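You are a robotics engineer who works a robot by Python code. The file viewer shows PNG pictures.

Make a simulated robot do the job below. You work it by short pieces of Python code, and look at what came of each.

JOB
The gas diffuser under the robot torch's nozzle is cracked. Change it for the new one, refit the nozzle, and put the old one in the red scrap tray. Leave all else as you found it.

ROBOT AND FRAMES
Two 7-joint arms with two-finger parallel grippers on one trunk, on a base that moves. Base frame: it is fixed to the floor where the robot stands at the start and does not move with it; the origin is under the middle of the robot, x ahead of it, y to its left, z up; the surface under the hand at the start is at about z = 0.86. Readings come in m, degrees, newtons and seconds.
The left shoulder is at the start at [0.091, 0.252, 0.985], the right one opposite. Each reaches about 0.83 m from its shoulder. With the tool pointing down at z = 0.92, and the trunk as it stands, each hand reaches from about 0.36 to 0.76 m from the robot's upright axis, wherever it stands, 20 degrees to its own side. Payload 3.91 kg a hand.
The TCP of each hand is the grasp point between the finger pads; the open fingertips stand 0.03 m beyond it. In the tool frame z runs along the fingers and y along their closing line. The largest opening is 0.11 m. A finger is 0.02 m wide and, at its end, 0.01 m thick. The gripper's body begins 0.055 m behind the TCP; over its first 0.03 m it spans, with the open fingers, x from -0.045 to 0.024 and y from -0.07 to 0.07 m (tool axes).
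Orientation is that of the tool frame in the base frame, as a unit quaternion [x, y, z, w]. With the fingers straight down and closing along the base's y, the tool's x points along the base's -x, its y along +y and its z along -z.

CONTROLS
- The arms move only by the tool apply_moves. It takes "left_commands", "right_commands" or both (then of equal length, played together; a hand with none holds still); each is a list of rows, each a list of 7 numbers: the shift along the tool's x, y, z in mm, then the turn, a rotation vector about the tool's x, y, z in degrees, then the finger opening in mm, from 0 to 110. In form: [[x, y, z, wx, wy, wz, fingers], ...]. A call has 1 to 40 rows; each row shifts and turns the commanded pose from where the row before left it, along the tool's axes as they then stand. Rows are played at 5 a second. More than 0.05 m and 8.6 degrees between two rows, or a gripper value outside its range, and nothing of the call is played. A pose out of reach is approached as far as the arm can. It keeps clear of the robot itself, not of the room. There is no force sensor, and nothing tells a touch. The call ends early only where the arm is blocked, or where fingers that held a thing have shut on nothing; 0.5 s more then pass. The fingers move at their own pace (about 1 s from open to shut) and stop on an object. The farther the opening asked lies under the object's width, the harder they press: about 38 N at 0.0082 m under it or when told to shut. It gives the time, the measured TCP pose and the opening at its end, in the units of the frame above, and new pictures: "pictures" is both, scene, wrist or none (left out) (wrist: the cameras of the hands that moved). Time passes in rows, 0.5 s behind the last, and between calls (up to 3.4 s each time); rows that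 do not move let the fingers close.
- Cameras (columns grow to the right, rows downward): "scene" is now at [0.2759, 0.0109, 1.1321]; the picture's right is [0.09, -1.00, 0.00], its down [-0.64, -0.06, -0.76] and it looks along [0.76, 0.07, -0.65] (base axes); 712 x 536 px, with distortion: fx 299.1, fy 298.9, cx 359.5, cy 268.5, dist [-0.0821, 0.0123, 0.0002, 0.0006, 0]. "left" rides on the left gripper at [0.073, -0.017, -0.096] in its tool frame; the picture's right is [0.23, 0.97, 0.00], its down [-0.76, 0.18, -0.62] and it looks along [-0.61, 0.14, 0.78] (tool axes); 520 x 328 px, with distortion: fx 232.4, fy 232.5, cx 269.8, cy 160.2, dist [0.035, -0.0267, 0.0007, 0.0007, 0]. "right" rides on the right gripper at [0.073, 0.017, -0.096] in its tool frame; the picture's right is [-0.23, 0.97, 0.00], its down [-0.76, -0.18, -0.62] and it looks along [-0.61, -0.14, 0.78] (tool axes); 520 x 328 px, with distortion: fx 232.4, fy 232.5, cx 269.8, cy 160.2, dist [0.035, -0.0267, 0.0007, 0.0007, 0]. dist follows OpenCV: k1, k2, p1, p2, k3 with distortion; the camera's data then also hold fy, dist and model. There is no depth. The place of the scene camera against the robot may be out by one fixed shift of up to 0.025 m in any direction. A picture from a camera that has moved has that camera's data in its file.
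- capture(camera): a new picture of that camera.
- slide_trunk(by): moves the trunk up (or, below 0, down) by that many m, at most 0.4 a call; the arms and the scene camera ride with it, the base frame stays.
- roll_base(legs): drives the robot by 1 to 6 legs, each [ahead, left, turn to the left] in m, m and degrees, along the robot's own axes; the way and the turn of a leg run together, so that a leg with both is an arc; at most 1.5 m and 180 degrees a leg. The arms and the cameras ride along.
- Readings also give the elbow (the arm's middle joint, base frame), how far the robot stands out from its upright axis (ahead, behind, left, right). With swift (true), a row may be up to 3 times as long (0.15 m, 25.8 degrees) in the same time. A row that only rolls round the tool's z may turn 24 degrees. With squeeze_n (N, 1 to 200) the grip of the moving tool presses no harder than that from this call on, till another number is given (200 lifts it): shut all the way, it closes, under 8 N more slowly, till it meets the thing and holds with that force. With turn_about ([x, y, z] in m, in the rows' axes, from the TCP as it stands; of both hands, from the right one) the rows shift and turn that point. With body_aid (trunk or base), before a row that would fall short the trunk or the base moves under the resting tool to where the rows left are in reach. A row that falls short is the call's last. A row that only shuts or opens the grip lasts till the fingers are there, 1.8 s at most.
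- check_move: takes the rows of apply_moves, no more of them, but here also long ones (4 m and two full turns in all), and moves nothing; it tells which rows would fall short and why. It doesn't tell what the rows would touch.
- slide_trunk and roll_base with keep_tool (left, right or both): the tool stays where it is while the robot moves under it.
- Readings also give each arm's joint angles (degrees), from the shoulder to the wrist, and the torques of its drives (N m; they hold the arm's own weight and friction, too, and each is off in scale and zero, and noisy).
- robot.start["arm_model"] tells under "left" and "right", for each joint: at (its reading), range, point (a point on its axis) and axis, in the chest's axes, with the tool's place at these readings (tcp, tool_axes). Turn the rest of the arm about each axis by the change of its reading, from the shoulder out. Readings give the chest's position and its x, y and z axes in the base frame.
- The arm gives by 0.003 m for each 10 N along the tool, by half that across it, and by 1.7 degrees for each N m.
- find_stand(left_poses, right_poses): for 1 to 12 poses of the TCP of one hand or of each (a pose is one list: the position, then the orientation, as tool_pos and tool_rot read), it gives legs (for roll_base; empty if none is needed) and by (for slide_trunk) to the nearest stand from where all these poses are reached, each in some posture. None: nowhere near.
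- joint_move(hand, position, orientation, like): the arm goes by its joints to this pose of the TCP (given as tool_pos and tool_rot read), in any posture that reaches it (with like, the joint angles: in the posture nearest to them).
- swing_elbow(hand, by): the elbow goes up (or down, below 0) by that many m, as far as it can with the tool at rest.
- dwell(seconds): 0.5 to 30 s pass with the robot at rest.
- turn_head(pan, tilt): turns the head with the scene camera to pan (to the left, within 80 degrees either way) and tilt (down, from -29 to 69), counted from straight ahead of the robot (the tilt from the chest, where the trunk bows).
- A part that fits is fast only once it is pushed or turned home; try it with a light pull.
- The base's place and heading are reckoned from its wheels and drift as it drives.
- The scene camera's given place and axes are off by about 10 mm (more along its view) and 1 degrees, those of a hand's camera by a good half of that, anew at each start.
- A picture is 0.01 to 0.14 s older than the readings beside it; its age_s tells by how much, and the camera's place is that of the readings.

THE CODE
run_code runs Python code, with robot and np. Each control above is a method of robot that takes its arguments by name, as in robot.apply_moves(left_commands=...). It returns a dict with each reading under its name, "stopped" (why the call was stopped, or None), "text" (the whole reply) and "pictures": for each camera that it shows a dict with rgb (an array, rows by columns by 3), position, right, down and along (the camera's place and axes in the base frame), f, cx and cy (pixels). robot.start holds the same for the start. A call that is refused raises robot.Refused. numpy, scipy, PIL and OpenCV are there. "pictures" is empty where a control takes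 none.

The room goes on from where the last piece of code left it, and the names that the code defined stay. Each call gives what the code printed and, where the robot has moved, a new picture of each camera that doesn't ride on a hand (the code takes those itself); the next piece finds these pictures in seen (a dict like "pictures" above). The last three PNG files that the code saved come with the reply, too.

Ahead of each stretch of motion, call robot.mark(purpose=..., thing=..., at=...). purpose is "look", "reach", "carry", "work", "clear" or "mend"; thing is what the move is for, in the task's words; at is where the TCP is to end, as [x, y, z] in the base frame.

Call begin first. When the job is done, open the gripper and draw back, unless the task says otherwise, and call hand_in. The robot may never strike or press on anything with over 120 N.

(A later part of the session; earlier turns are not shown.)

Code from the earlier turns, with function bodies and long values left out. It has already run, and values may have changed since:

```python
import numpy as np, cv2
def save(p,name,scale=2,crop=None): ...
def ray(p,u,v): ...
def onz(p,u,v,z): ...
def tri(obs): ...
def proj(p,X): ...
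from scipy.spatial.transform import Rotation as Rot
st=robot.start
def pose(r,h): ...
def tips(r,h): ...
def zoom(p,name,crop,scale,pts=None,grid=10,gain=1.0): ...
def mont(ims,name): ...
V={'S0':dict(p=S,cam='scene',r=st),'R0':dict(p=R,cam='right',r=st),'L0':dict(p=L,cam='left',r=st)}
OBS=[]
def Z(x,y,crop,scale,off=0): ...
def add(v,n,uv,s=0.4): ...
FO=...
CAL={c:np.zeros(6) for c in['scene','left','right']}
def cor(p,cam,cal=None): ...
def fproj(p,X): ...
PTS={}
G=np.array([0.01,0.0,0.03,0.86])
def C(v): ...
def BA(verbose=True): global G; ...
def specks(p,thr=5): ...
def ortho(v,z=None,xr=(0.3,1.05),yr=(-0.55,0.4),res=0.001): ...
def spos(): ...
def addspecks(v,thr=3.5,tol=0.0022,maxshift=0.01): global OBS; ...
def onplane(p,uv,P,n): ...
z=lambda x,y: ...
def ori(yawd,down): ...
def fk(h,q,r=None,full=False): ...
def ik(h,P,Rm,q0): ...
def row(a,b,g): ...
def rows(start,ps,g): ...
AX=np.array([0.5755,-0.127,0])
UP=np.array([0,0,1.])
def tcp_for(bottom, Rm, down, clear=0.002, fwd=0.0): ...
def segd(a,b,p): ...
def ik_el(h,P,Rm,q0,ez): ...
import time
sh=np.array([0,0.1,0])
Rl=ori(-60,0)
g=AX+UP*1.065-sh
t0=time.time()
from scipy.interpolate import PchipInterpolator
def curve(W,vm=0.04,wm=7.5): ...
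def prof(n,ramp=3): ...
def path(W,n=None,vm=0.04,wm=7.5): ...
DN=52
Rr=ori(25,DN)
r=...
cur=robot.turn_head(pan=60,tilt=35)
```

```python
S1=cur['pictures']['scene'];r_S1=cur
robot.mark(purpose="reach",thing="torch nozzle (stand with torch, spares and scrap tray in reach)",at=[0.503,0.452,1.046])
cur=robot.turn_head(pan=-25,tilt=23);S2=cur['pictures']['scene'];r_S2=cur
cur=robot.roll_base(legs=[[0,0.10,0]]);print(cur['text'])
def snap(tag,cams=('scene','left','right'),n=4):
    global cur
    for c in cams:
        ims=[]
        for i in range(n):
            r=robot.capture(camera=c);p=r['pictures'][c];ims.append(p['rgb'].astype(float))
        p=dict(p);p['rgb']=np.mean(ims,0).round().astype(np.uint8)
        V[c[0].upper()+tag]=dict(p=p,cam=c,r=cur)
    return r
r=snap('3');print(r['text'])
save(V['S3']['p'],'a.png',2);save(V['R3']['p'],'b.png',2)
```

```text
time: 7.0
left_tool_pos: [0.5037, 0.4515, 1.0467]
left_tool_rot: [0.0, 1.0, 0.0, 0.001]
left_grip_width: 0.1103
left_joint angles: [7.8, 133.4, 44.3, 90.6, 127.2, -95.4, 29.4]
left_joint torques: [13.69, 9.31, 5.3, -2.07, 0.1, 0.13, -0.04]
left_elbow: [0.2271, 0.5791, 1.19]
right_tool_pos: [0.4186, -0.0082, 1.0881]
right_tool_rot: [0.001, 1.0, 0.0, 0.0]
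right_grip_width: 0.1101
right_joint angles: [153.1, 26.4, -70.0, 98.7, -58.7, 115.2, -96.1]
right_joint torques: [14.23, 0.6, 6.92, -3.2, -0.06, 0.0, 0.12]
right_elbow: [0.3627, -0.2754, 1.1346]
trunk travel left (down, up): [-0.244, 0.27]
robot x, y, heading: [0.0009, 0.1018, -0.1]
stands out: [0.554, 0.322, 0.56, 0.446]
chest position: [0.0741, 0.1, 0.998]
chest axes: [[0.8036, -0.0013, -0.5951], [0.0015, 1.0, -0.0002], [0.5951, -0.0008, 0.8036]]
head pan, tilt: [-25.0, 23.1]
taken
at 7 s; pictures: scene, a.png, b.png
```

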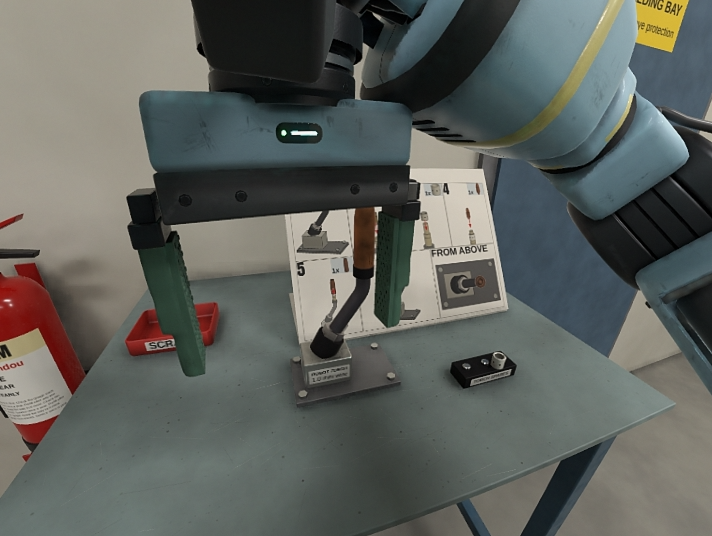

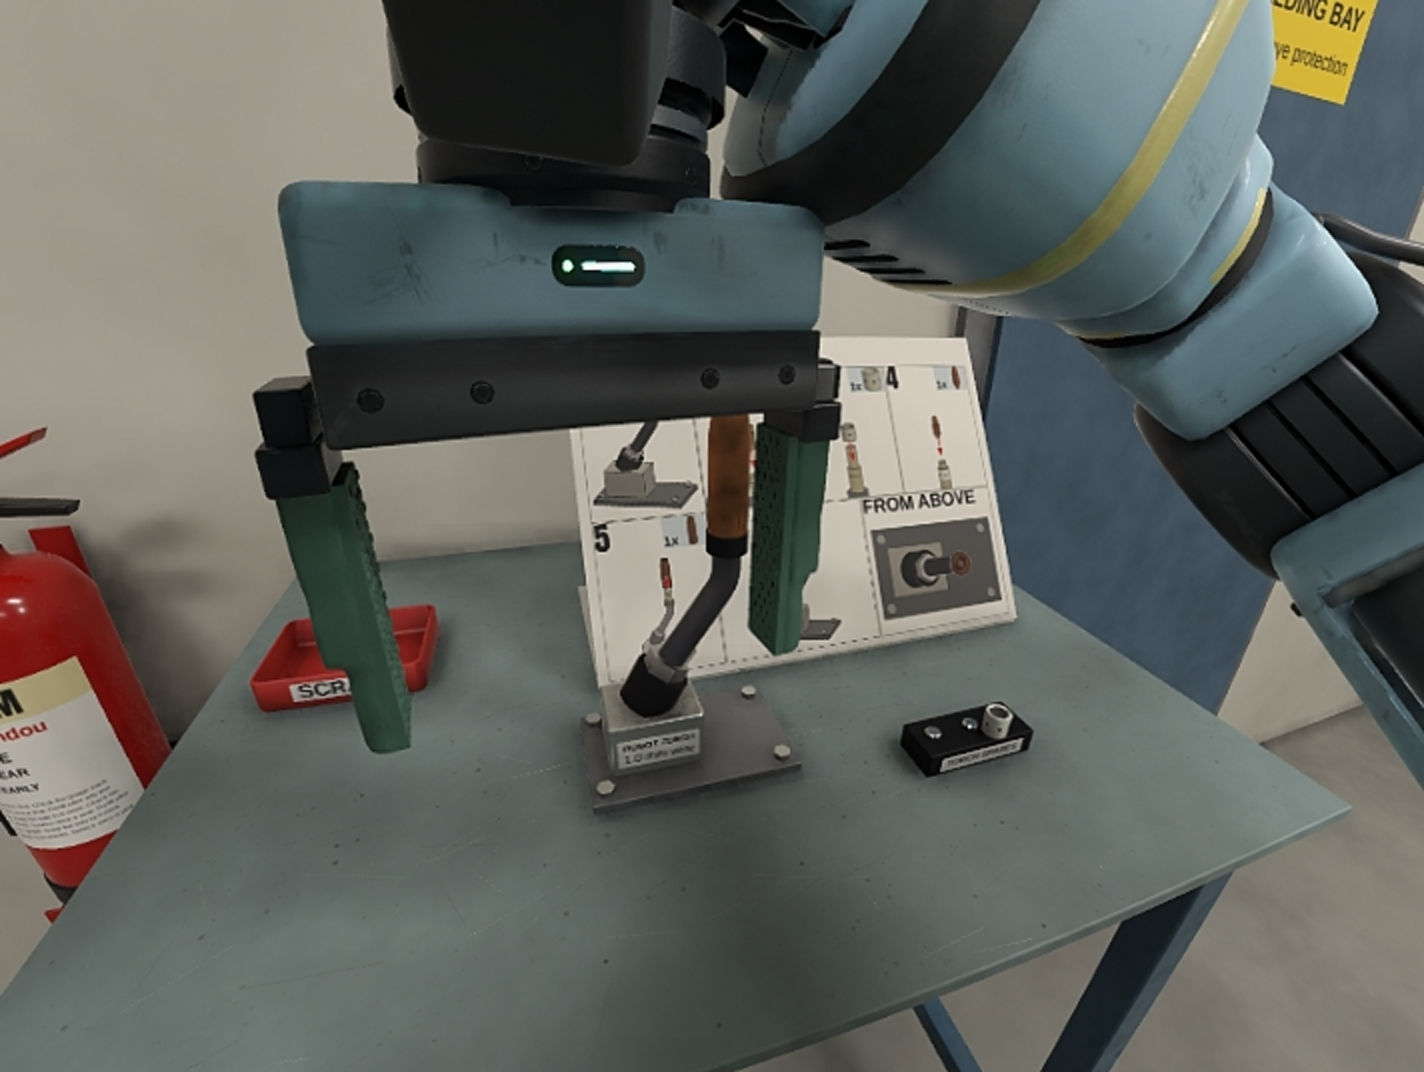

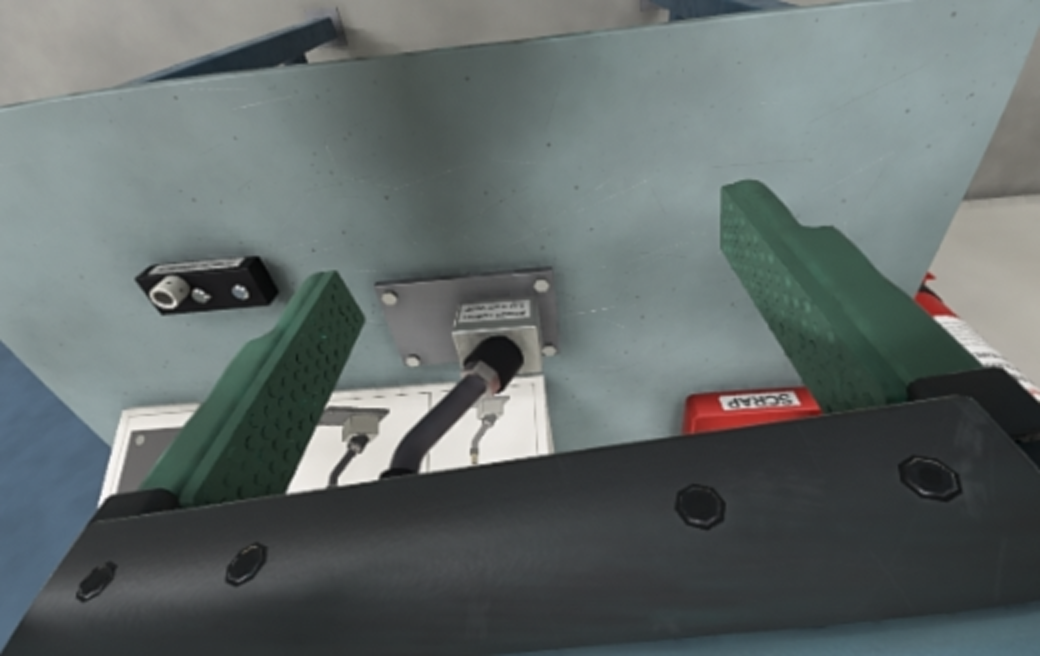

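```python
V['S1']=dict(p=S1,cam='scene',r=r_S1);V['S2']=dict(p=S2,cam='scene',r=r_S2)
for v in V: print(v,V[v]['p']['position'],V[v]['p']['along'],V[v]['p']['right'])
names=['boltFL','boltFR','boltBR','labTL','labTR','labBR','labBL','peg1','newtop','l2a','l2b']
X=np.array([PTS[n] for n in names])
mont([zoom(C('S3'),None,(285,250,415,415),6,fproj(C('S3'),np.r_[X,tips(cur,'right')])),zoom(C('S3'),None,(170,330,230,390),6,fproj(C('S3'),tips(cur,'right'))),zoom(C('S3'),None,(440,340,525,400),6,fproj(C('S3'),X))],'a.png')
zoom(C('R3'),'b.png',(60,115,290,200),7,fproj(C('R3'),X))
zoom(C('S1'),'c.png',(400,140,530,220),8,fproj(C('S1'),tips(st,'left')));
```

```text
S0 [0.2759 0.0109 1.1321] [ 0.7593  0.0716 -0.6468] [ 0.0939 -0.9956  0.    ]
R0 [ 0.3468 -0.0908  1.1839] [ 0.6075 -0.1426 -0.7814] [ 0.228   0.9736 -0.0005]
L0 [0.4314 0.3343 1.1423] [ 0.6061  0.1428 -0.7824] [-0.2301  0.9732 -0.0006]
S3 [0.2783 0.0453 1.1691] [ 0.8331 -0.39   -0.3922] [-0.4239 -0.9057  0.0002]
L3 [0.4326 0.4336 1.1425] [ 0.607   0.143  -0.7817] [-0.2291  0.9734  0.0002]
R3 [0.3474 0.0082 1.1852] [ 0.6079 -0.1427 -0.7811] [0.23   0.9732 0.0012]
S1 [0.2213 0.1048 1.1431] [ 0.4087  0.7102 -0.5732] [ 0.8667 -0.4988  0.    ]
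S2 [ 0.2783 -0.0547  1.1691] [ 0.8337 -0.3887 -0.3922] [-0.4226 -0.9063  0.    ]
at 7 s; pictures: a.png, b.png, c.png
```

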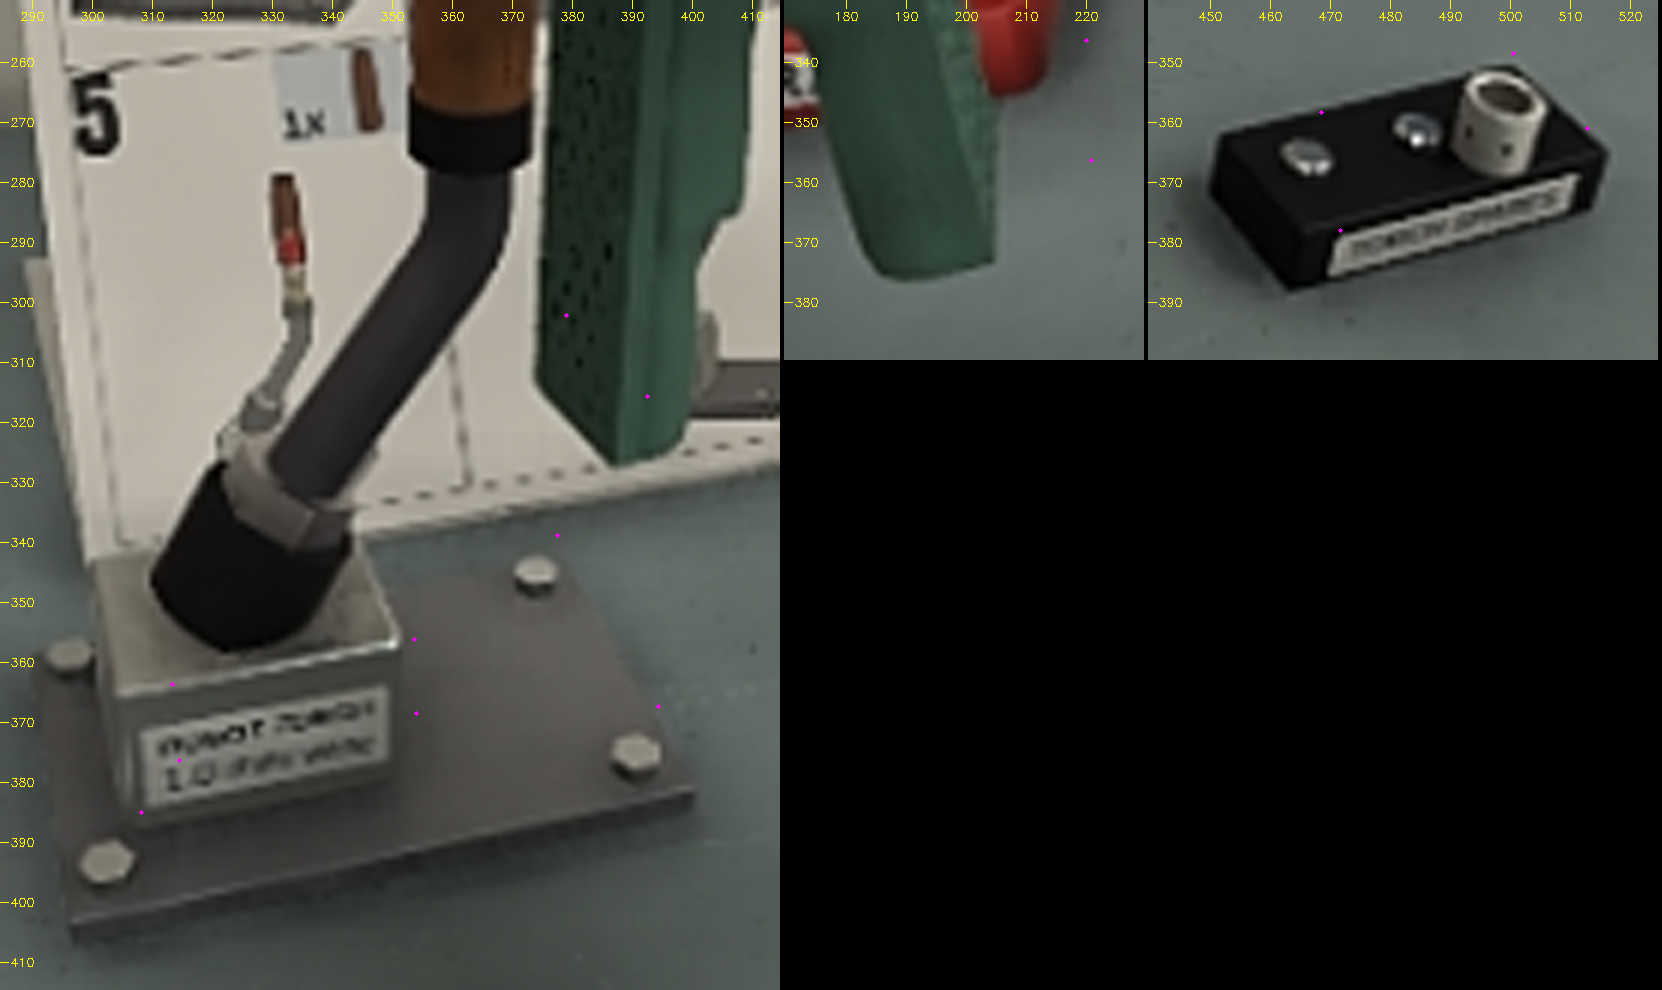

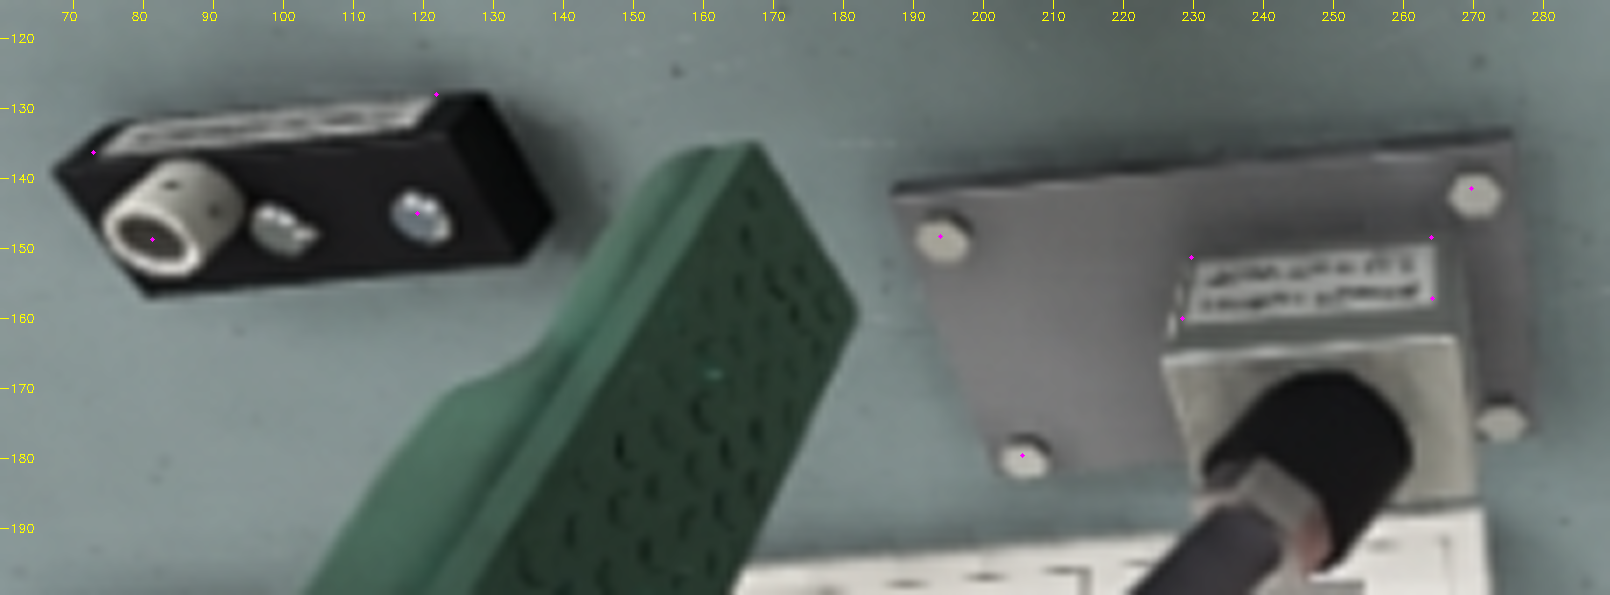

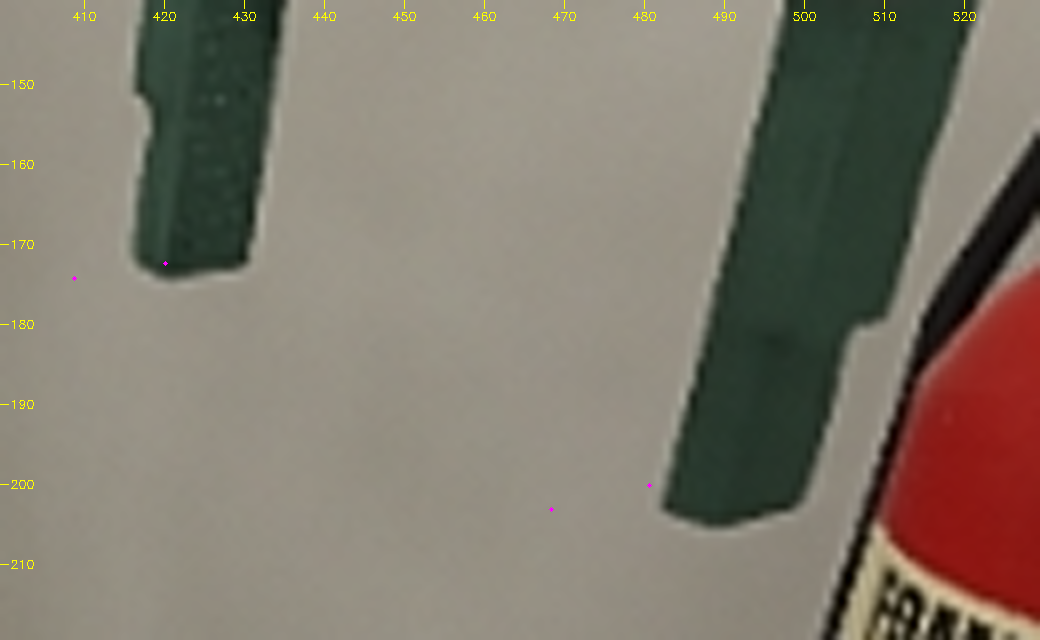

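```python
for n,a,b in [('boltFL',(107,860),(1476,196)),('boltFR',(636,749),(943,243)),('boltBR',(536,571),(1025,461)),('boltBL',(69,654),(1502,424)),
  ('labTL',(142,730),(1437,304)),('labTR',(388,685),(1185,324)),('labBR',(390,759),(1194,262)),('labBL',(148,808),(1435,243))]:
    add('S3',n,Z(*a,(285,250),6));add('R3',n,Z(*b,(60,115),7))
for n,a,b in [('newtop',(1503,97),(153,244)),('l2a',(1579,173),(98,156)),('l2b',(1327,278),(438,98))]:
    add('S3',n,Z(*a,(440,340),6,1148));add('R3',n,Z(*b,(60,115),7))
add('S3','brdT',Z(467,488,(285,250),6))
FO+=[('S3','right',-1,-1,*Z(535,387,(285,250),6)),('S3','right',1,-1,*Z(614,468,(285,250),6)),('S3','right',1,1,*Z(996,264,(170,330),6,784)),
     ('S1','left',1,-1,*Z(661,511,(400,140),8)),('S1','left',-1,1,*Z(249,266,(400,140),8))]
PAR={'scene':CAL['scene'].copy(),'left':CAL['left'].copy(),'right':CAL['right'].copy(),'sh':np.zeros(3),'od':np.zeros(3),'G':G.copy()}
PRI={'scene':(np.zeros(6),[.008,.008,.012,.015,.015,.015]),'left':(np.zeros(6),[.005,.005,.008,.009,.009,.009]),'right':(np.zeros(6),[.005,.005,.008,.009,.009,.009]),
     'sh':(np.zeros(3),[.015]*3),'od':(np.zeros(3),[.003,.003,.005]),'G':(np.array([0.01,0,0.03,0.86]),[.001,.001,.002,.01])}
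OLD={'S0','R0','L0','S1','S2'}
def vpar(v):
    if v not in PAR:
        PAR[v]=np.zeros(6);PRI[v]=(np.zeros(6),[.0002]*3+[.0007]*3 if v[0]=='S' else [.0006]*3+[.0012]*3)
def odo(X,P): return Rot.from_rotvec([0,0,P['od'][2]]).as_matrix()@X+np.array([P['od'][0],P['od'][1],0])
def C(v,P=None):
    vpar(v);P=P or PAR
    p=V[v]['p'];c=P[V[v]['cam']]+P[v];M=np.array([p['right'],p['down'],p['along']]).T
    o=np.array(p['position'])+M@c[:3]+(P['sh'] if v[0]=='S' else 0);M=M@Rot.from_rotvec(c[3:]).as_matrix()
    if v in OLD: o=odo(o,P);M=Rot.from_rotvec([0,0,P['od'][2]]).as_matrix()@M
    q=dict(p);q['position']=o;q['right'],q['down'],q['along']=M.T;return q
def BA(verbose=True,iters=8,show=None):
    global G
    for v in V: vpar(v)
    from collections import Counter
    cn=Counter(o[1] for o in OBS);names=sorted(n for n in cn if cn[n]>1)
    for n in names:
        if n not in PTS:
            ob=[(C(o[0]),o[2],o[3]) for o in OBS if o[1]==n]
            PTS[n]=onz(*ob[0],G[3]) if n.startswith('t_') else tri(ob)[0]
    idx={n:i for i,n in enumerate(names)}
    byv={v:[o for o in OBS if o[0]==v and o[1] in idx] for v in V}
    arr={v:(np.array([idx[o[1]] for o in l],int),np.array([o[2:4] for o in l]),np.array([o[4] for o in l])) for v,l in byv.items() if l}
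    used=sorted(set(arr)|{o[0] for o in FO})
    keys=['scene','left','right','sh','od','G']+used;off=np.cumsum([0]+[len(PAR[k]) for k in keys]);N=off[-1]
    ti=np.array([idx[n] for n in names if n.startswith('t_')])
    mu=np.concatenate([PRI[k][0] for k in keys]);sg=np.concatenate([PRI[k][1] for k in keys])
    own=np.concatenate([-np.ones(N,int),ti]+[np.repeat(a[0],2) for a in arr.values()]+[-np.ones(2*len(FO),int)])
    def f(x,det=False):
        P={k:x[off[i]:off[i+1]] for i,k in enumerate(keys)};g=P['G'];X=x[N:].reshape(-1,3)
        cs={v:C(v,P) for v in used}
        res=[(x[:N]-mu)/sg,(X[ti,2]-g[3])/0.0002]
        for v,(i,uv,s) in arr.items():
            e=fproj(cs[v],X[i])-uv;res.append((e/s[:,None]).ravel())
            if det: print(v,len(i),'rms',np.sqrt((e**2).mean()).round(2),P[v],[(names[k],ee.round(1)) for k,ee in zip(i,e) if np.abs(ee).max()>1.3])
        for v,h,sx,sy,u,w in FO:
            r=V[v]['r'];p,Rm=pose(r,h);Y=p+Rm@np.array([sx*g[0],sy*(r[h+'_grip_width']/2+g[1]),g[2]])
            e=fproj(cs[v],odo(Y,P) if v in OLD else Y)[0]-[u,w];res.append(e/(1.2 if v[0]=='S' else 0.8))
            if det and np.abs(e).max()>1.3: print(v,h,sx,sy,e)
        return np.concatenate(res)
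    x=np.concatenate([PAR[k] for k in keys]+[PTS[n] for n in names])
    for it in range(iters):
        r0=f(x);J=np.zeros((len(r0),len(x)))
        for j in range(N):
            y=x.copy();y[j]+=1e-6;J[:,j]=(f(y)-r0)/1e-6
        m=np.nonzero(own>=0)[0]
        for a in range(3):
            y=x.copy();y[N+a::3]+=1e-6;J[m,N+3*own[m]+a]=((f(y)-r0)/1e-6)[m]
        w=np.ones(len(r0)) if it<2 else 1/(1+(r0/2)**2);w[:N]=1
        H=J.T@(J*w[:,None]);x=x-np.linalg.solve(H,J.T@(w*r0))
    sd=np.sqrt(np.diag(np.linalg.inv(H)))
    for i,k in enumerate(keys): PAR[k]=x[off[i]:off[i+1]]
    G=PAR['G']
    for n in names: PTS[n]=x[N+3*idx[n]:N+3+3*idx[n]]
    if verbose:
        f(x,True)
        for i,k in enumerate(keys[:6]): print(k,PAR[k],sd[off[i]:off[i+1]])
        for n in names:
            if (n in show if show else not n.startswith('t_')): print(n,PTS[n],sd[N+3*idx[n]:N+3+3*idx[n]])
BA(False)
for v in['S3','R3','L3','S2','S1']: addspecks(v)
BA()
```

```text
S3 89 matched 70 shift [ 0.0001 -0.0001]
R3 38 matched 36 shift [-0.0002 -0.0001]
L3 13 matched 10 shift [-0.0009  0.0001]
S2 98 matched 84 shift [0.0002 0.0001]
S1 41 matched 34 shift [-0.0005  0.0003]
S0 108 rms 0.12 [ 0.0001  0.      0.     -0.0001  0.0001 -0.0004] []
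R0 58 rms 0.11 [-0.0001  0.0005 -0.0002 -0.0005  0.0003  0.0005] []
L0 31 rms 0.15 [ 0.      0.0002  0.     -0.0004  0.0001 -0.0002] []
S3 94 rms 0.13 [-0.     -0.     -0.      0.0001  0.      0.0002] []
L3 11 rms 0.1 [ 0.     -0.0003 -0.0001  0.0003  0.      0.0002] []
R3 47 rms 0.1 [ 0.0002 -0.0005  0.0003  0.0005 -0.0002 -0.0004] []
S1 34 rms 0.11 [-0.      0.      0.      0.0002  0.0001  0.0003] []
S2 85 rms 0.12 [-0.     -0.     -0.     -0.0002 -0.0002 -0.0002] []
scene [ 0.0062  0.0002  0.0034 -0.0077 -0.0016 -0.0193] [0.0004 0.0012 0.0009 0.001  0.0012 0.0008]
left [ 0.0022 -0.0036 -0.0115 -0.0029  0.006  -0.    ] [0.0006 0.0013 0.0017 0.003  0.002  0.0017]
right [ 0.0034 -0.0026  0.0073 -0.0005  0.0083  0.0038] [0.0005 0.0012 0.0015 0.0019 0.0014 0.0014]
sh [-0.0118 -0.0151  0.006 ] [0.0005 0.0006 0.0023]
od [ 0.0004  0.0012 -0.0005] [0.0003 0.0004 0.0008]
G [0.0097 0.0007 0.0297 0.8599] [0.0002 0.0002 0.0018 0.0019]
blkBL [ 0.5163 -0.2442  0.8797] [0.0017 0.0016 0.0027]
blkFR [ 0.4709 -0.3266  0.8802] [0.0015 0.0021 0.0026]
boltBL [ 0.624  -0.0416  0.8717] [0.005  0.0011 0.005 ]
boltBR [ 0.6068 -0.1633  0.8724] [0.0021 0.0011 0.0026]
boltFL [ 0.5532 -0.0323  0.8732] [0.0014 0.0005 0.0023]
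boltFR [ 0.5373 -0.1539  0.8732] [0.0015 0.0009 0.0024]
brdP [ 0.6604 -0.1404  0.8846] [0.0034 0.0012 0.0031]
brdT [ 0.6497 -0.164   0.8712] [0.003  0.0013 0.003 ]
l2a [ 0.4723 -0.3194  0.8753] [0.0012 0.0017 0.0024]
l2b [ 0.4821 -0.2503  0.8622] [0.0012 0.0014 0.0024]
labBL [ 0.5619 -0.044   0.8763] [0.0015 0.0005 0.0023]
labBR [ 0.5528 -0.0982  0.8784] [0.0015 0.0007 0.0024]
labTL [ 0.5629 -0.0439  0.8976] [0.0015 0.0005 0.0023]
labTR [ 0.5545 -0.0983  0.8987] [0.0014 0.0007 0.0023]
newtop [ 0.4859 -0.3024  0.8946] [0.0013 0.0016 0.0023]
peg1 [ 0.4981 -0.2536  0.8847] [0.0016 0.0016 0.0026]
at 7 s; pictures: none, as the robot has not moved
```

```python
def vaxis(obs):
    A=np.zeros((2,2));b=np.zeros(2)
    for v,u,w in obs:
        o,d=ray(C(v),u,w);n=np.array([-d[1],d[0]]);n/=np.linalg.norm(n);A+=np.outer(n,n);b+=n*(n@o[:2])
    return np.linalg.solve(A,b)
a=vaxis([('S0',*Z(291.5,848.5,(470,55),8)),('S3',*Z(470.5,90,(285,250),6))]);print(a)
AX=np.r_[a,0]
CMD={h:pose(cur,h) for h in('left','right')};GR={'left':110,'right':110}
def brief(r,hs=('left','right')):
    print('t',r['time'],'stopped',r['stopped'],'chest',r['chest position'])
    for h in hs:
        p,Rm=pose(r,h)
        print(h,p,'err mm',((p-CMD[h][0])*1000).round(1),'rot err',np.degrees(Rot.from_matrix(Rm@CMD[h][1].T).as_rotvec()).round(2),'grip',r[h+'_grip_width'])
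        print('   q',r[h+'_joint angles'],'tq',r[h+'_joint torques'],'elbow',r[h+'_elbow'])
def go(left=None,right=None,gl=None,gr=None,check=False,**kw):
    global cur
    n=max(len(left or []),len(right or []));a={};new={}
    for h,ps,g in(('left',left,gl),('right',right,gr)):
        if ps:
            g=GR[h] if g is None else g
            g=list(g) if np.ndim(g) else [g]
            g=g+[g[-1]]*(n-len(g));ps=list(ps)+[ps[-1]]*(n-len(ps));a[h+'_commands']=rows(CMD[h],ps,g);new[h]=(ps[-1],g[-1])
    if check:
        t=robot.check_move(**a)['text'];print(n,t);return 'every row' in t
    cur=robot.apply_moves(**a,**kw)
    for h in new: CMD[h],GR[h]=new[h]
    brief(cur,list(new))
    ex_=[l for l in cur['text'].split('\n') if not l.startswith(('time','left_','right_','trunk t','robot x','stands','chest','head'))]
    if ex_: print(ex_)
    return cur
Rl=ori(-60,0);gN=AX+UP*1.066;Rr=ori(30,DN)
hr=np.array([np.cos(np.radians(30)),np.sin(np.radians(30)),0])
pl=path([CMD['left'],(np.array([0.445,0.355,1.05]),ori(-54,3)),(gN-0.11*Rl[:,2],Rl)])
ready=tcp_for(AX+UP*1.058,Rr,DN)-0.125*hr
pr=path([CMD['right'],(ready,Rr)],n=14)
if go(left=pl,right=pr,gl=55,gr=50,check=True):
    robot.mark(purpose="reach",thing="torch nozzle",at=[float(x) for x in gN])
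    go(left=pl,right=pr,gl=55,gr=50)
    snap('4');save(V['L4']['p'],'a.png',2);save(V['R4']['p'],'b.png',2)
```

```text
[ 0.5856 -0.1303]
27 every row is in reach
t 13.5 stopped None chest [0.074, 0.1, 0.9985]
left [ 0.5301 -0.0358  1.0653] err mm [-0.5 -0.8 -0.7] rot err [0.4  0.05 0.09] grip 0.0549
   q [101.3, 4.7, -48.2, 109.7, 34.9, -50.8, 27.0] tq [17.04, -1.26, 5.16, 4.09, -0.26, 1.16, -0.02] elbow [0.4021, 0.3576, 0.8617]
right [ 0.4675 -0.1971  1.0902] err mm [-0.7  1.   0.4] rot err [0.05 0.09 0.04] grip 0.05
   q [141.6, 67.3, -57.0, 116.1, -77.4, 93.7, -155.6] tq [9.93, -1.48, 6.49, -2.74, -0.29, -0.59, 0.09] elbow [0.2322, -0.4486, 1.0428]
["left joints allow a turn about the tool's z of: [320.0, -80.0]", "right joints allow a turn about the tool's z of: [330.0, -10.0]"]
at 13 s; pictures: scene, a.png, b.png
```

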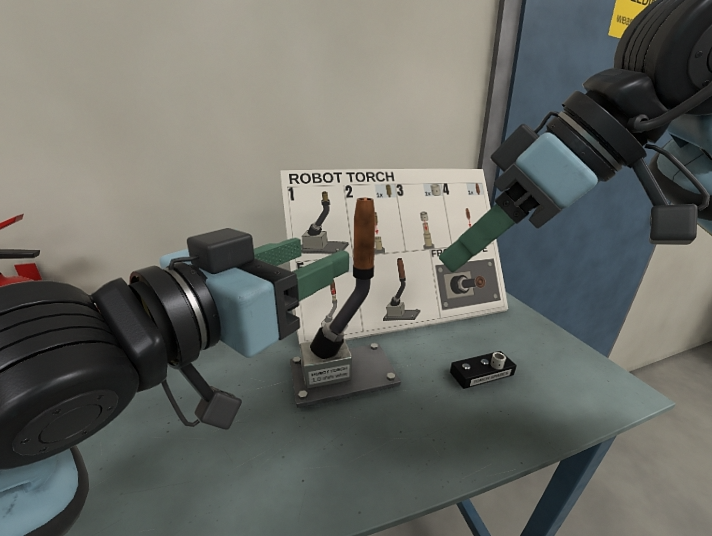

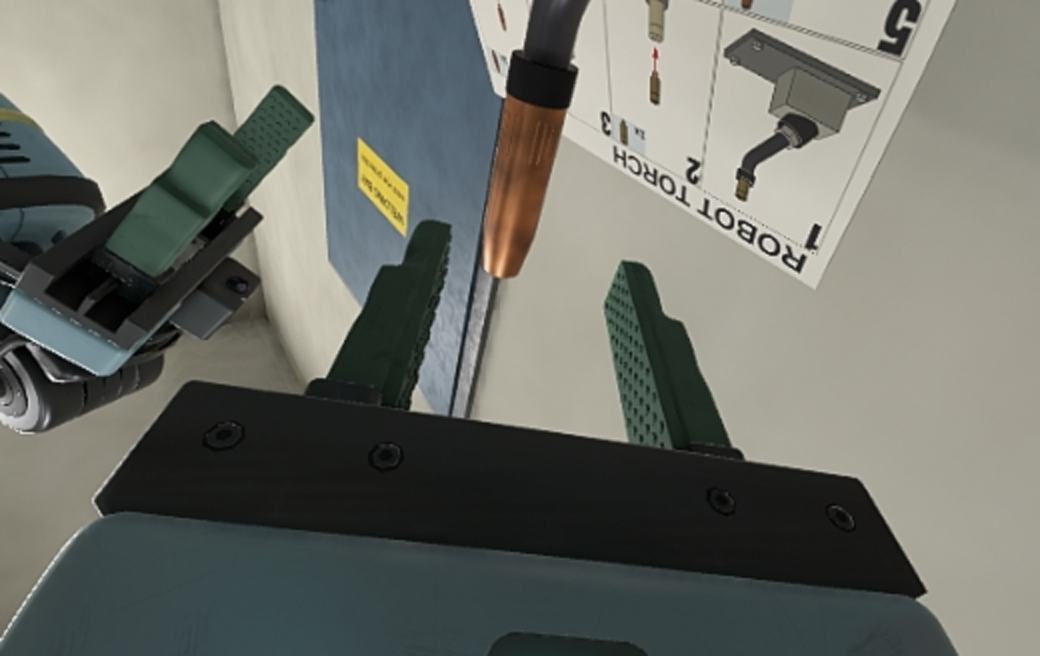

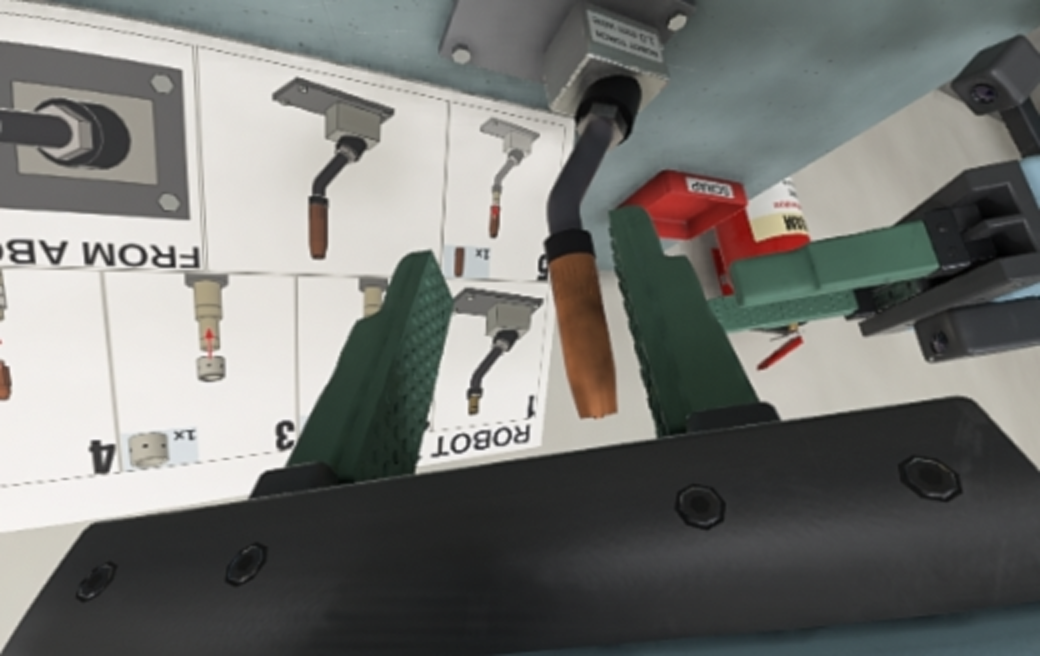

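```python
robot.mark(purpose="reach",thing="torch nozzle (elbow clear of the table)",at=[float(x) for x in CMD['left'][0]])
cur=robot.swing_elbow(hand='left',by=0.2);brief(cur);print(cur['text'][-300:])
snap('5')
zoom(C('S5'),'a.png',(275,160,515,300),7,gain=1.2)
zoom(C('L5'),'b.png',(225,0,475,155),6,gain=1.2)
zoom(C('R5'),'c.png',(60,0,360,230),5,gain=1.0);
```

```text
t 15.3 stopped None chest [0.0743, 0.1, 0.9978]
left [ 0.5315 -0.0346  1.0638] err mm [ 0.9  0.4 -2.2] rot err [-0.   -0.   -0.09] grip 0.0549
   q [139.9, 19.9, -90.3, 109.6, 13.2, -29.5, 90.1] tq [17.42, 2.51, 7.45, 0.12, -0.27, 0.13, -0.07] elbow [0.4052, 0.4379, 1.0593]
right [ 0.4676 -0.1972  1.0901] err mm [-0.6  0.9  0.3] rot err [0.02 0.2  0.05] grip 0.05
   q [141.7, 67.3, -57.0, 116.0, -77.4, 93.8, -155.6] tq [10.62, -2.56, 6.48, -3.34, -0.27, -0.48, 0.11] elbow [0.2322, -0.4486, 1.0428]
.4486, 1.0428]
trunk travel left (down, up): [-0.244, 0.27]
robot x, y, heading: [0.0009, 0.1021, -0.1]
stands out: [0.579, 0.322, 0.391, 0.625]
chest position: [0.0743, 0.1, 0.9978]
chest axes: [[0.8035, -0.0012, -0.5953], [0.0016, 1.0, 0.0], [0.5953, -0.0009, 0.8035]]
head pan, tilt: [-25.0, 23.1]
at 15 s; pictures: scene, a.png, b.png, c.png
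```

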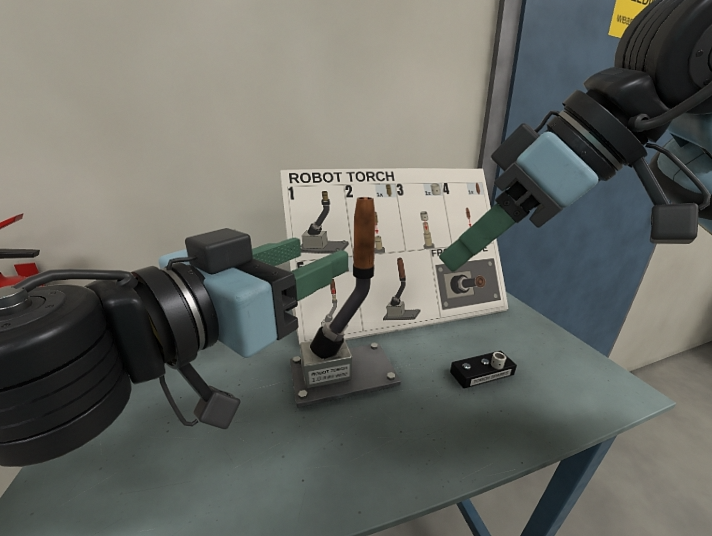

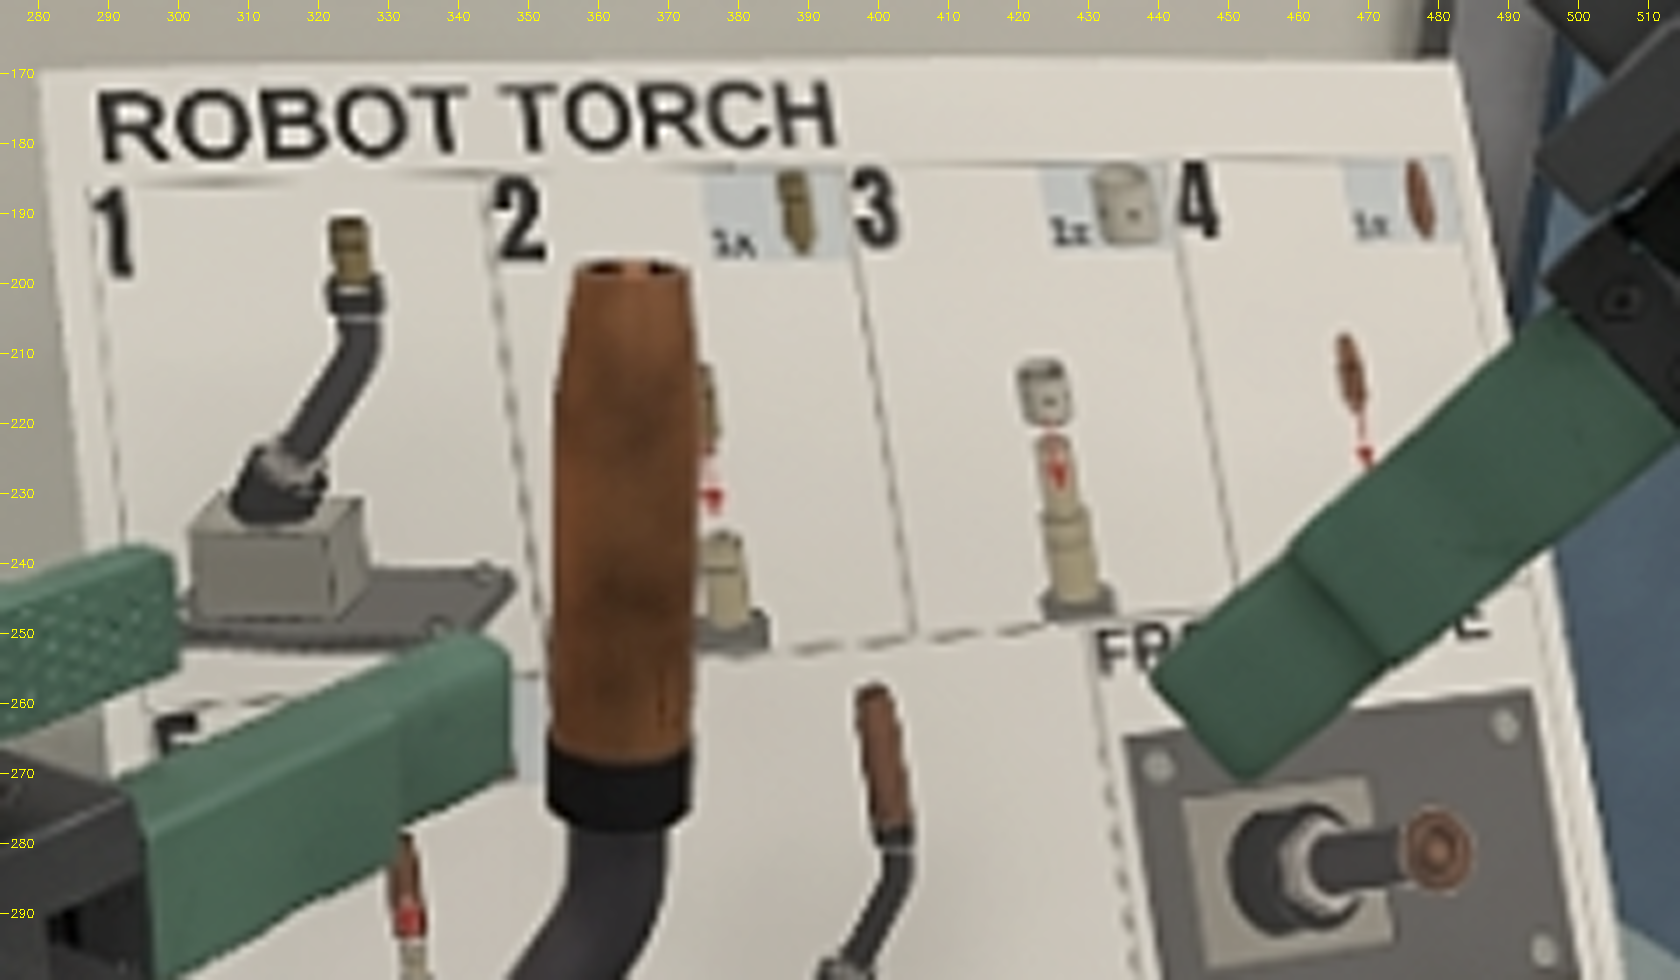

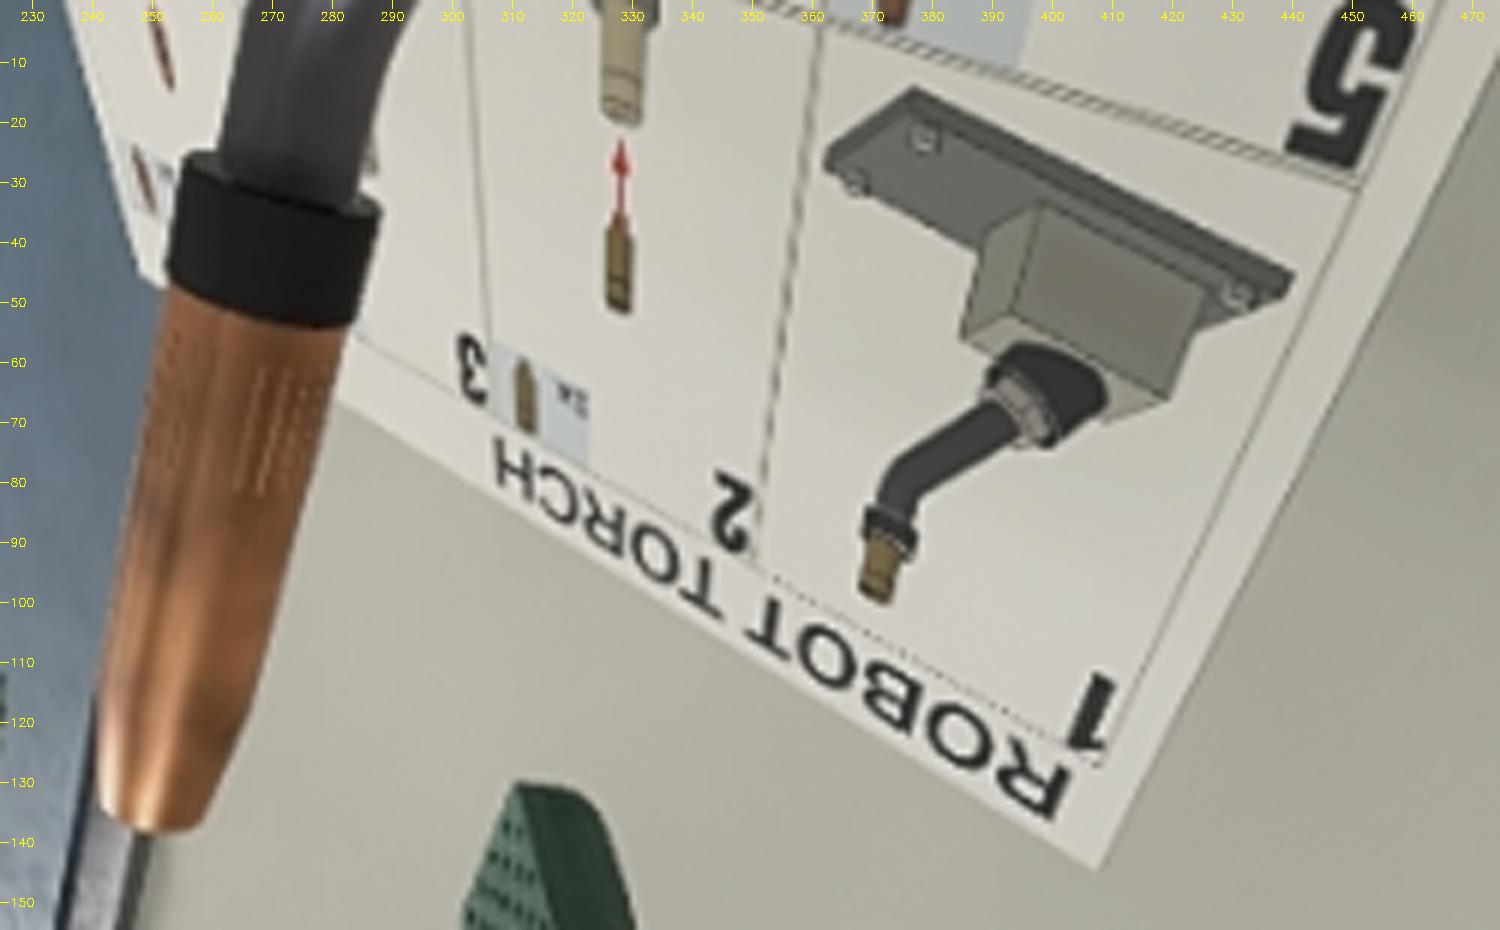

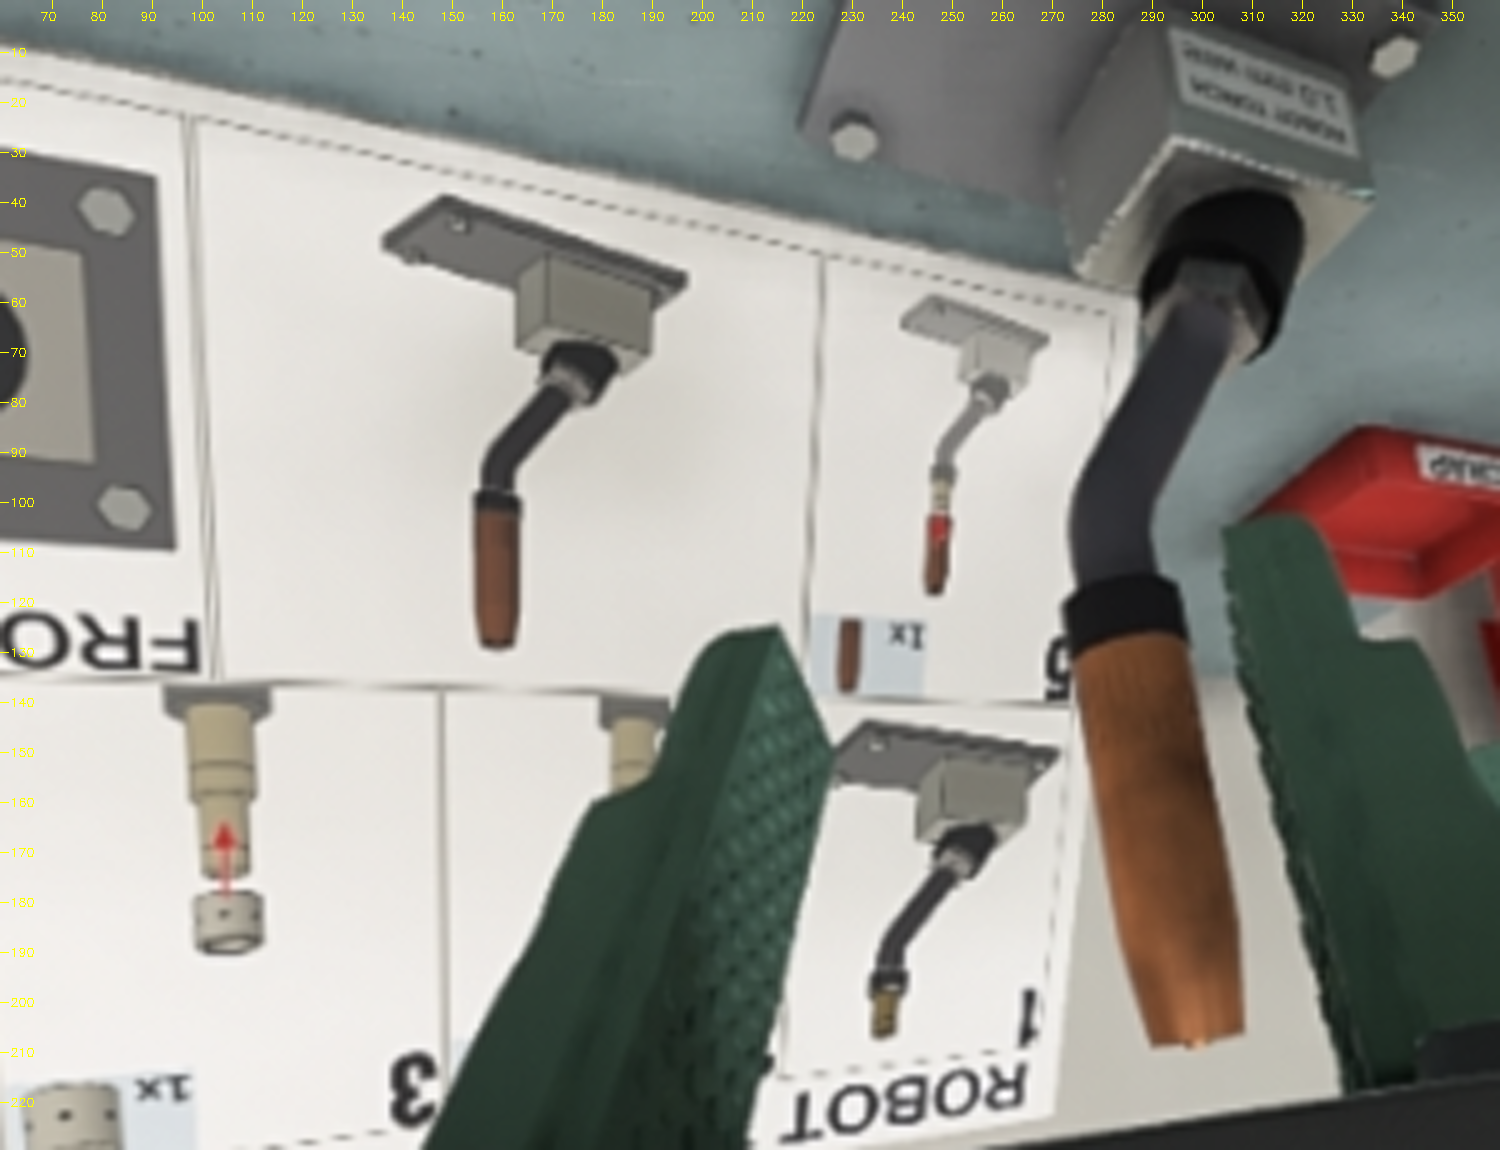

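```python
zs=lambda x,y:Z(x,y,(275,160),7);zl=lambda x,y:Z(x,y,(225,0),6);zr=lambda x,y:Z(x,y,(60,0),5)
add('S5','brdTL',zs(38,68));add('L5','brdTL',zl(1099,872));add('R5','brdTL',zr(1054,1114));add('S0','brdTL',Z(135,70,(410,20),4))
add('S5','p1a',zs(517,581));add('L5','p1a',zl(822,166))
add('S5','nzB',zs(619.5,740));add('L5','nzB',zl(259,294));add('R5','nzB',zr(1131,652));add('S0','nzB',Z(291.5,848.5,(470,55),8))
add('S5','nzT',zs(632,268));add('R5','nzT',zr(1197,1039));add('S0','nzT',Z(510,112,(470,55),8));add('L5','nzT',zl(153,809),0.8)
for n,a in[('boltBR',(854,142)),('boltFL',(1394,58)),('labTR',(1177,101)),('labTL',(1358,159)),('brdT',(822,256))]: add('R5',n,zr(*a))
for o in list(OBS):
    if o[0]=='S3' and not o[1].startswith('t_'): add('S5',o[1],o[2:4])
FO+=[('R5','right',1,-1,*zr(778,623)),('R5','right',-1,-1,*zr(835,747)),('R5','right',1,1,*zr(1221,528)),('L5','left',1,1,*zl(516,779)),
     ('S5','right',1,1,*zs(1248,785)),('S5','right',-1,1,*zs(1148,680)),('S5','left',1,1,*zs(183,668))]
addspecks('S5');BA(False);addspecks('R5');BA(show=['nzB','nzT','brdTL','p1a','newtop','brdT'])
zoom(C('L5'),'a.png',(80,30,240,150),7,fproj(C('L5'),np.r_[tips(cur,'right'),tips(cur,'left')]),gain=1.3)
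zoom(C('R5'),'b.png',(330,100,450,180),8,fproj(C('R5'),tips(cur,'left')),gain=1.3);
```

```text
S5 85 matched 77 shift [-0.0001 -0.0001]
R5 16 matched 9 shift [0.0004 0.0001]
S0 114 rms 0.15 [ 0.0001  0.0001  0.     -0.0001  0.0002 -0.0003] []
R0 58 rms 0.12 [-0.0005  0.0009 -0.0002 -0.0002  0.0005  0.0002] []
L0 31 rms 0.16 [ 0.      0.0001  0.0004 -0.0003 -0.     -0.0005] []
S3 96 rms 0.12 [-0.     -0.     -0.      0.0001 -0.0001  0.0001] []
L3 11 rms 0.1 [ 0.0001 -0.0003 -0.      0.0004  0.0002  0.0002] []
R3 47 rms 0.11 [-0.0001 -0.0003  0.0003  0.0005  0.0001 -0.0007] []
S1 34 rms 0.11 [-0.      0.0001  0.      0.      0.0001  0.0004] []
S2 87 rms 0.13 [-0.     -0.0001 -0.     -0.     -0.0002 -0.0002] []
S5 93 rms 0.14 [ 0.     -0.     -0.     -0.      0.0001 -0.    ] []
L5 4 rms 0.32 [-0.0001  0.0002 -0.0004 -0.0002 -0.      0.0002] []
R5 17 rms 0.11 [ 0.0006 -0.0006 -0.0001 -0.0004 -0.0005  0.0006] []
S5 right 1 1 [ 1.7832 -2.0825]
S5 right -1 1 [ 2.5792 -2.111 ]
scene [ 0.0062  0.      0.0033 -0.0074 -0.0008 -0.0193] [0.0004 0.0012 0.0008 0.0009 0.001  0.0006]
left [ 0.0019 -0.0039 -0.0123 -0.0043  0.0074  0.001 ] [0.0005 0.0007 0.0007 0.0024 0.0017 0.0014]
right [ 0.0039 -0.0036  0.007  -0.0017  0.0073  0.0042] [0.0004 0.0006 0.0006 0.0015 0.0011 0.0011]
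sh [-0.0121 -0.0148  0.0055] [0.0004 0.0005 0.0015]
od [ 0.0003  0.0012 -0.0003] [0.0003 0.0004 0.0006]
G [0.0096 0.0009 0.0303 0.8597] [0.0002 0.0002 0.0006 0.0006]
brdT [ 0.6509 -0.1642  0.8699] [0.0012 0.0005 0.001 ]
brdTL [ 0.808  -0.0743  1.1242] [0.0015 0.0006 0.0007]
newtop [ 0.4856 -0.3026  0.8941] [0.0011 0.0015 0.0015]
nzB [ 0.5755 -0.1257  1.0285] [0.0005 0.0004 0.0005]
nzT [ 0.5761 -0.1259  1.1111] [0.0006 0.0004 0.0006]
p1a [ 0.7245 -0.1679  1.0062] [0.0018 0.0012 0.0007]
at 15 s; pictures: a.png, b.png
```

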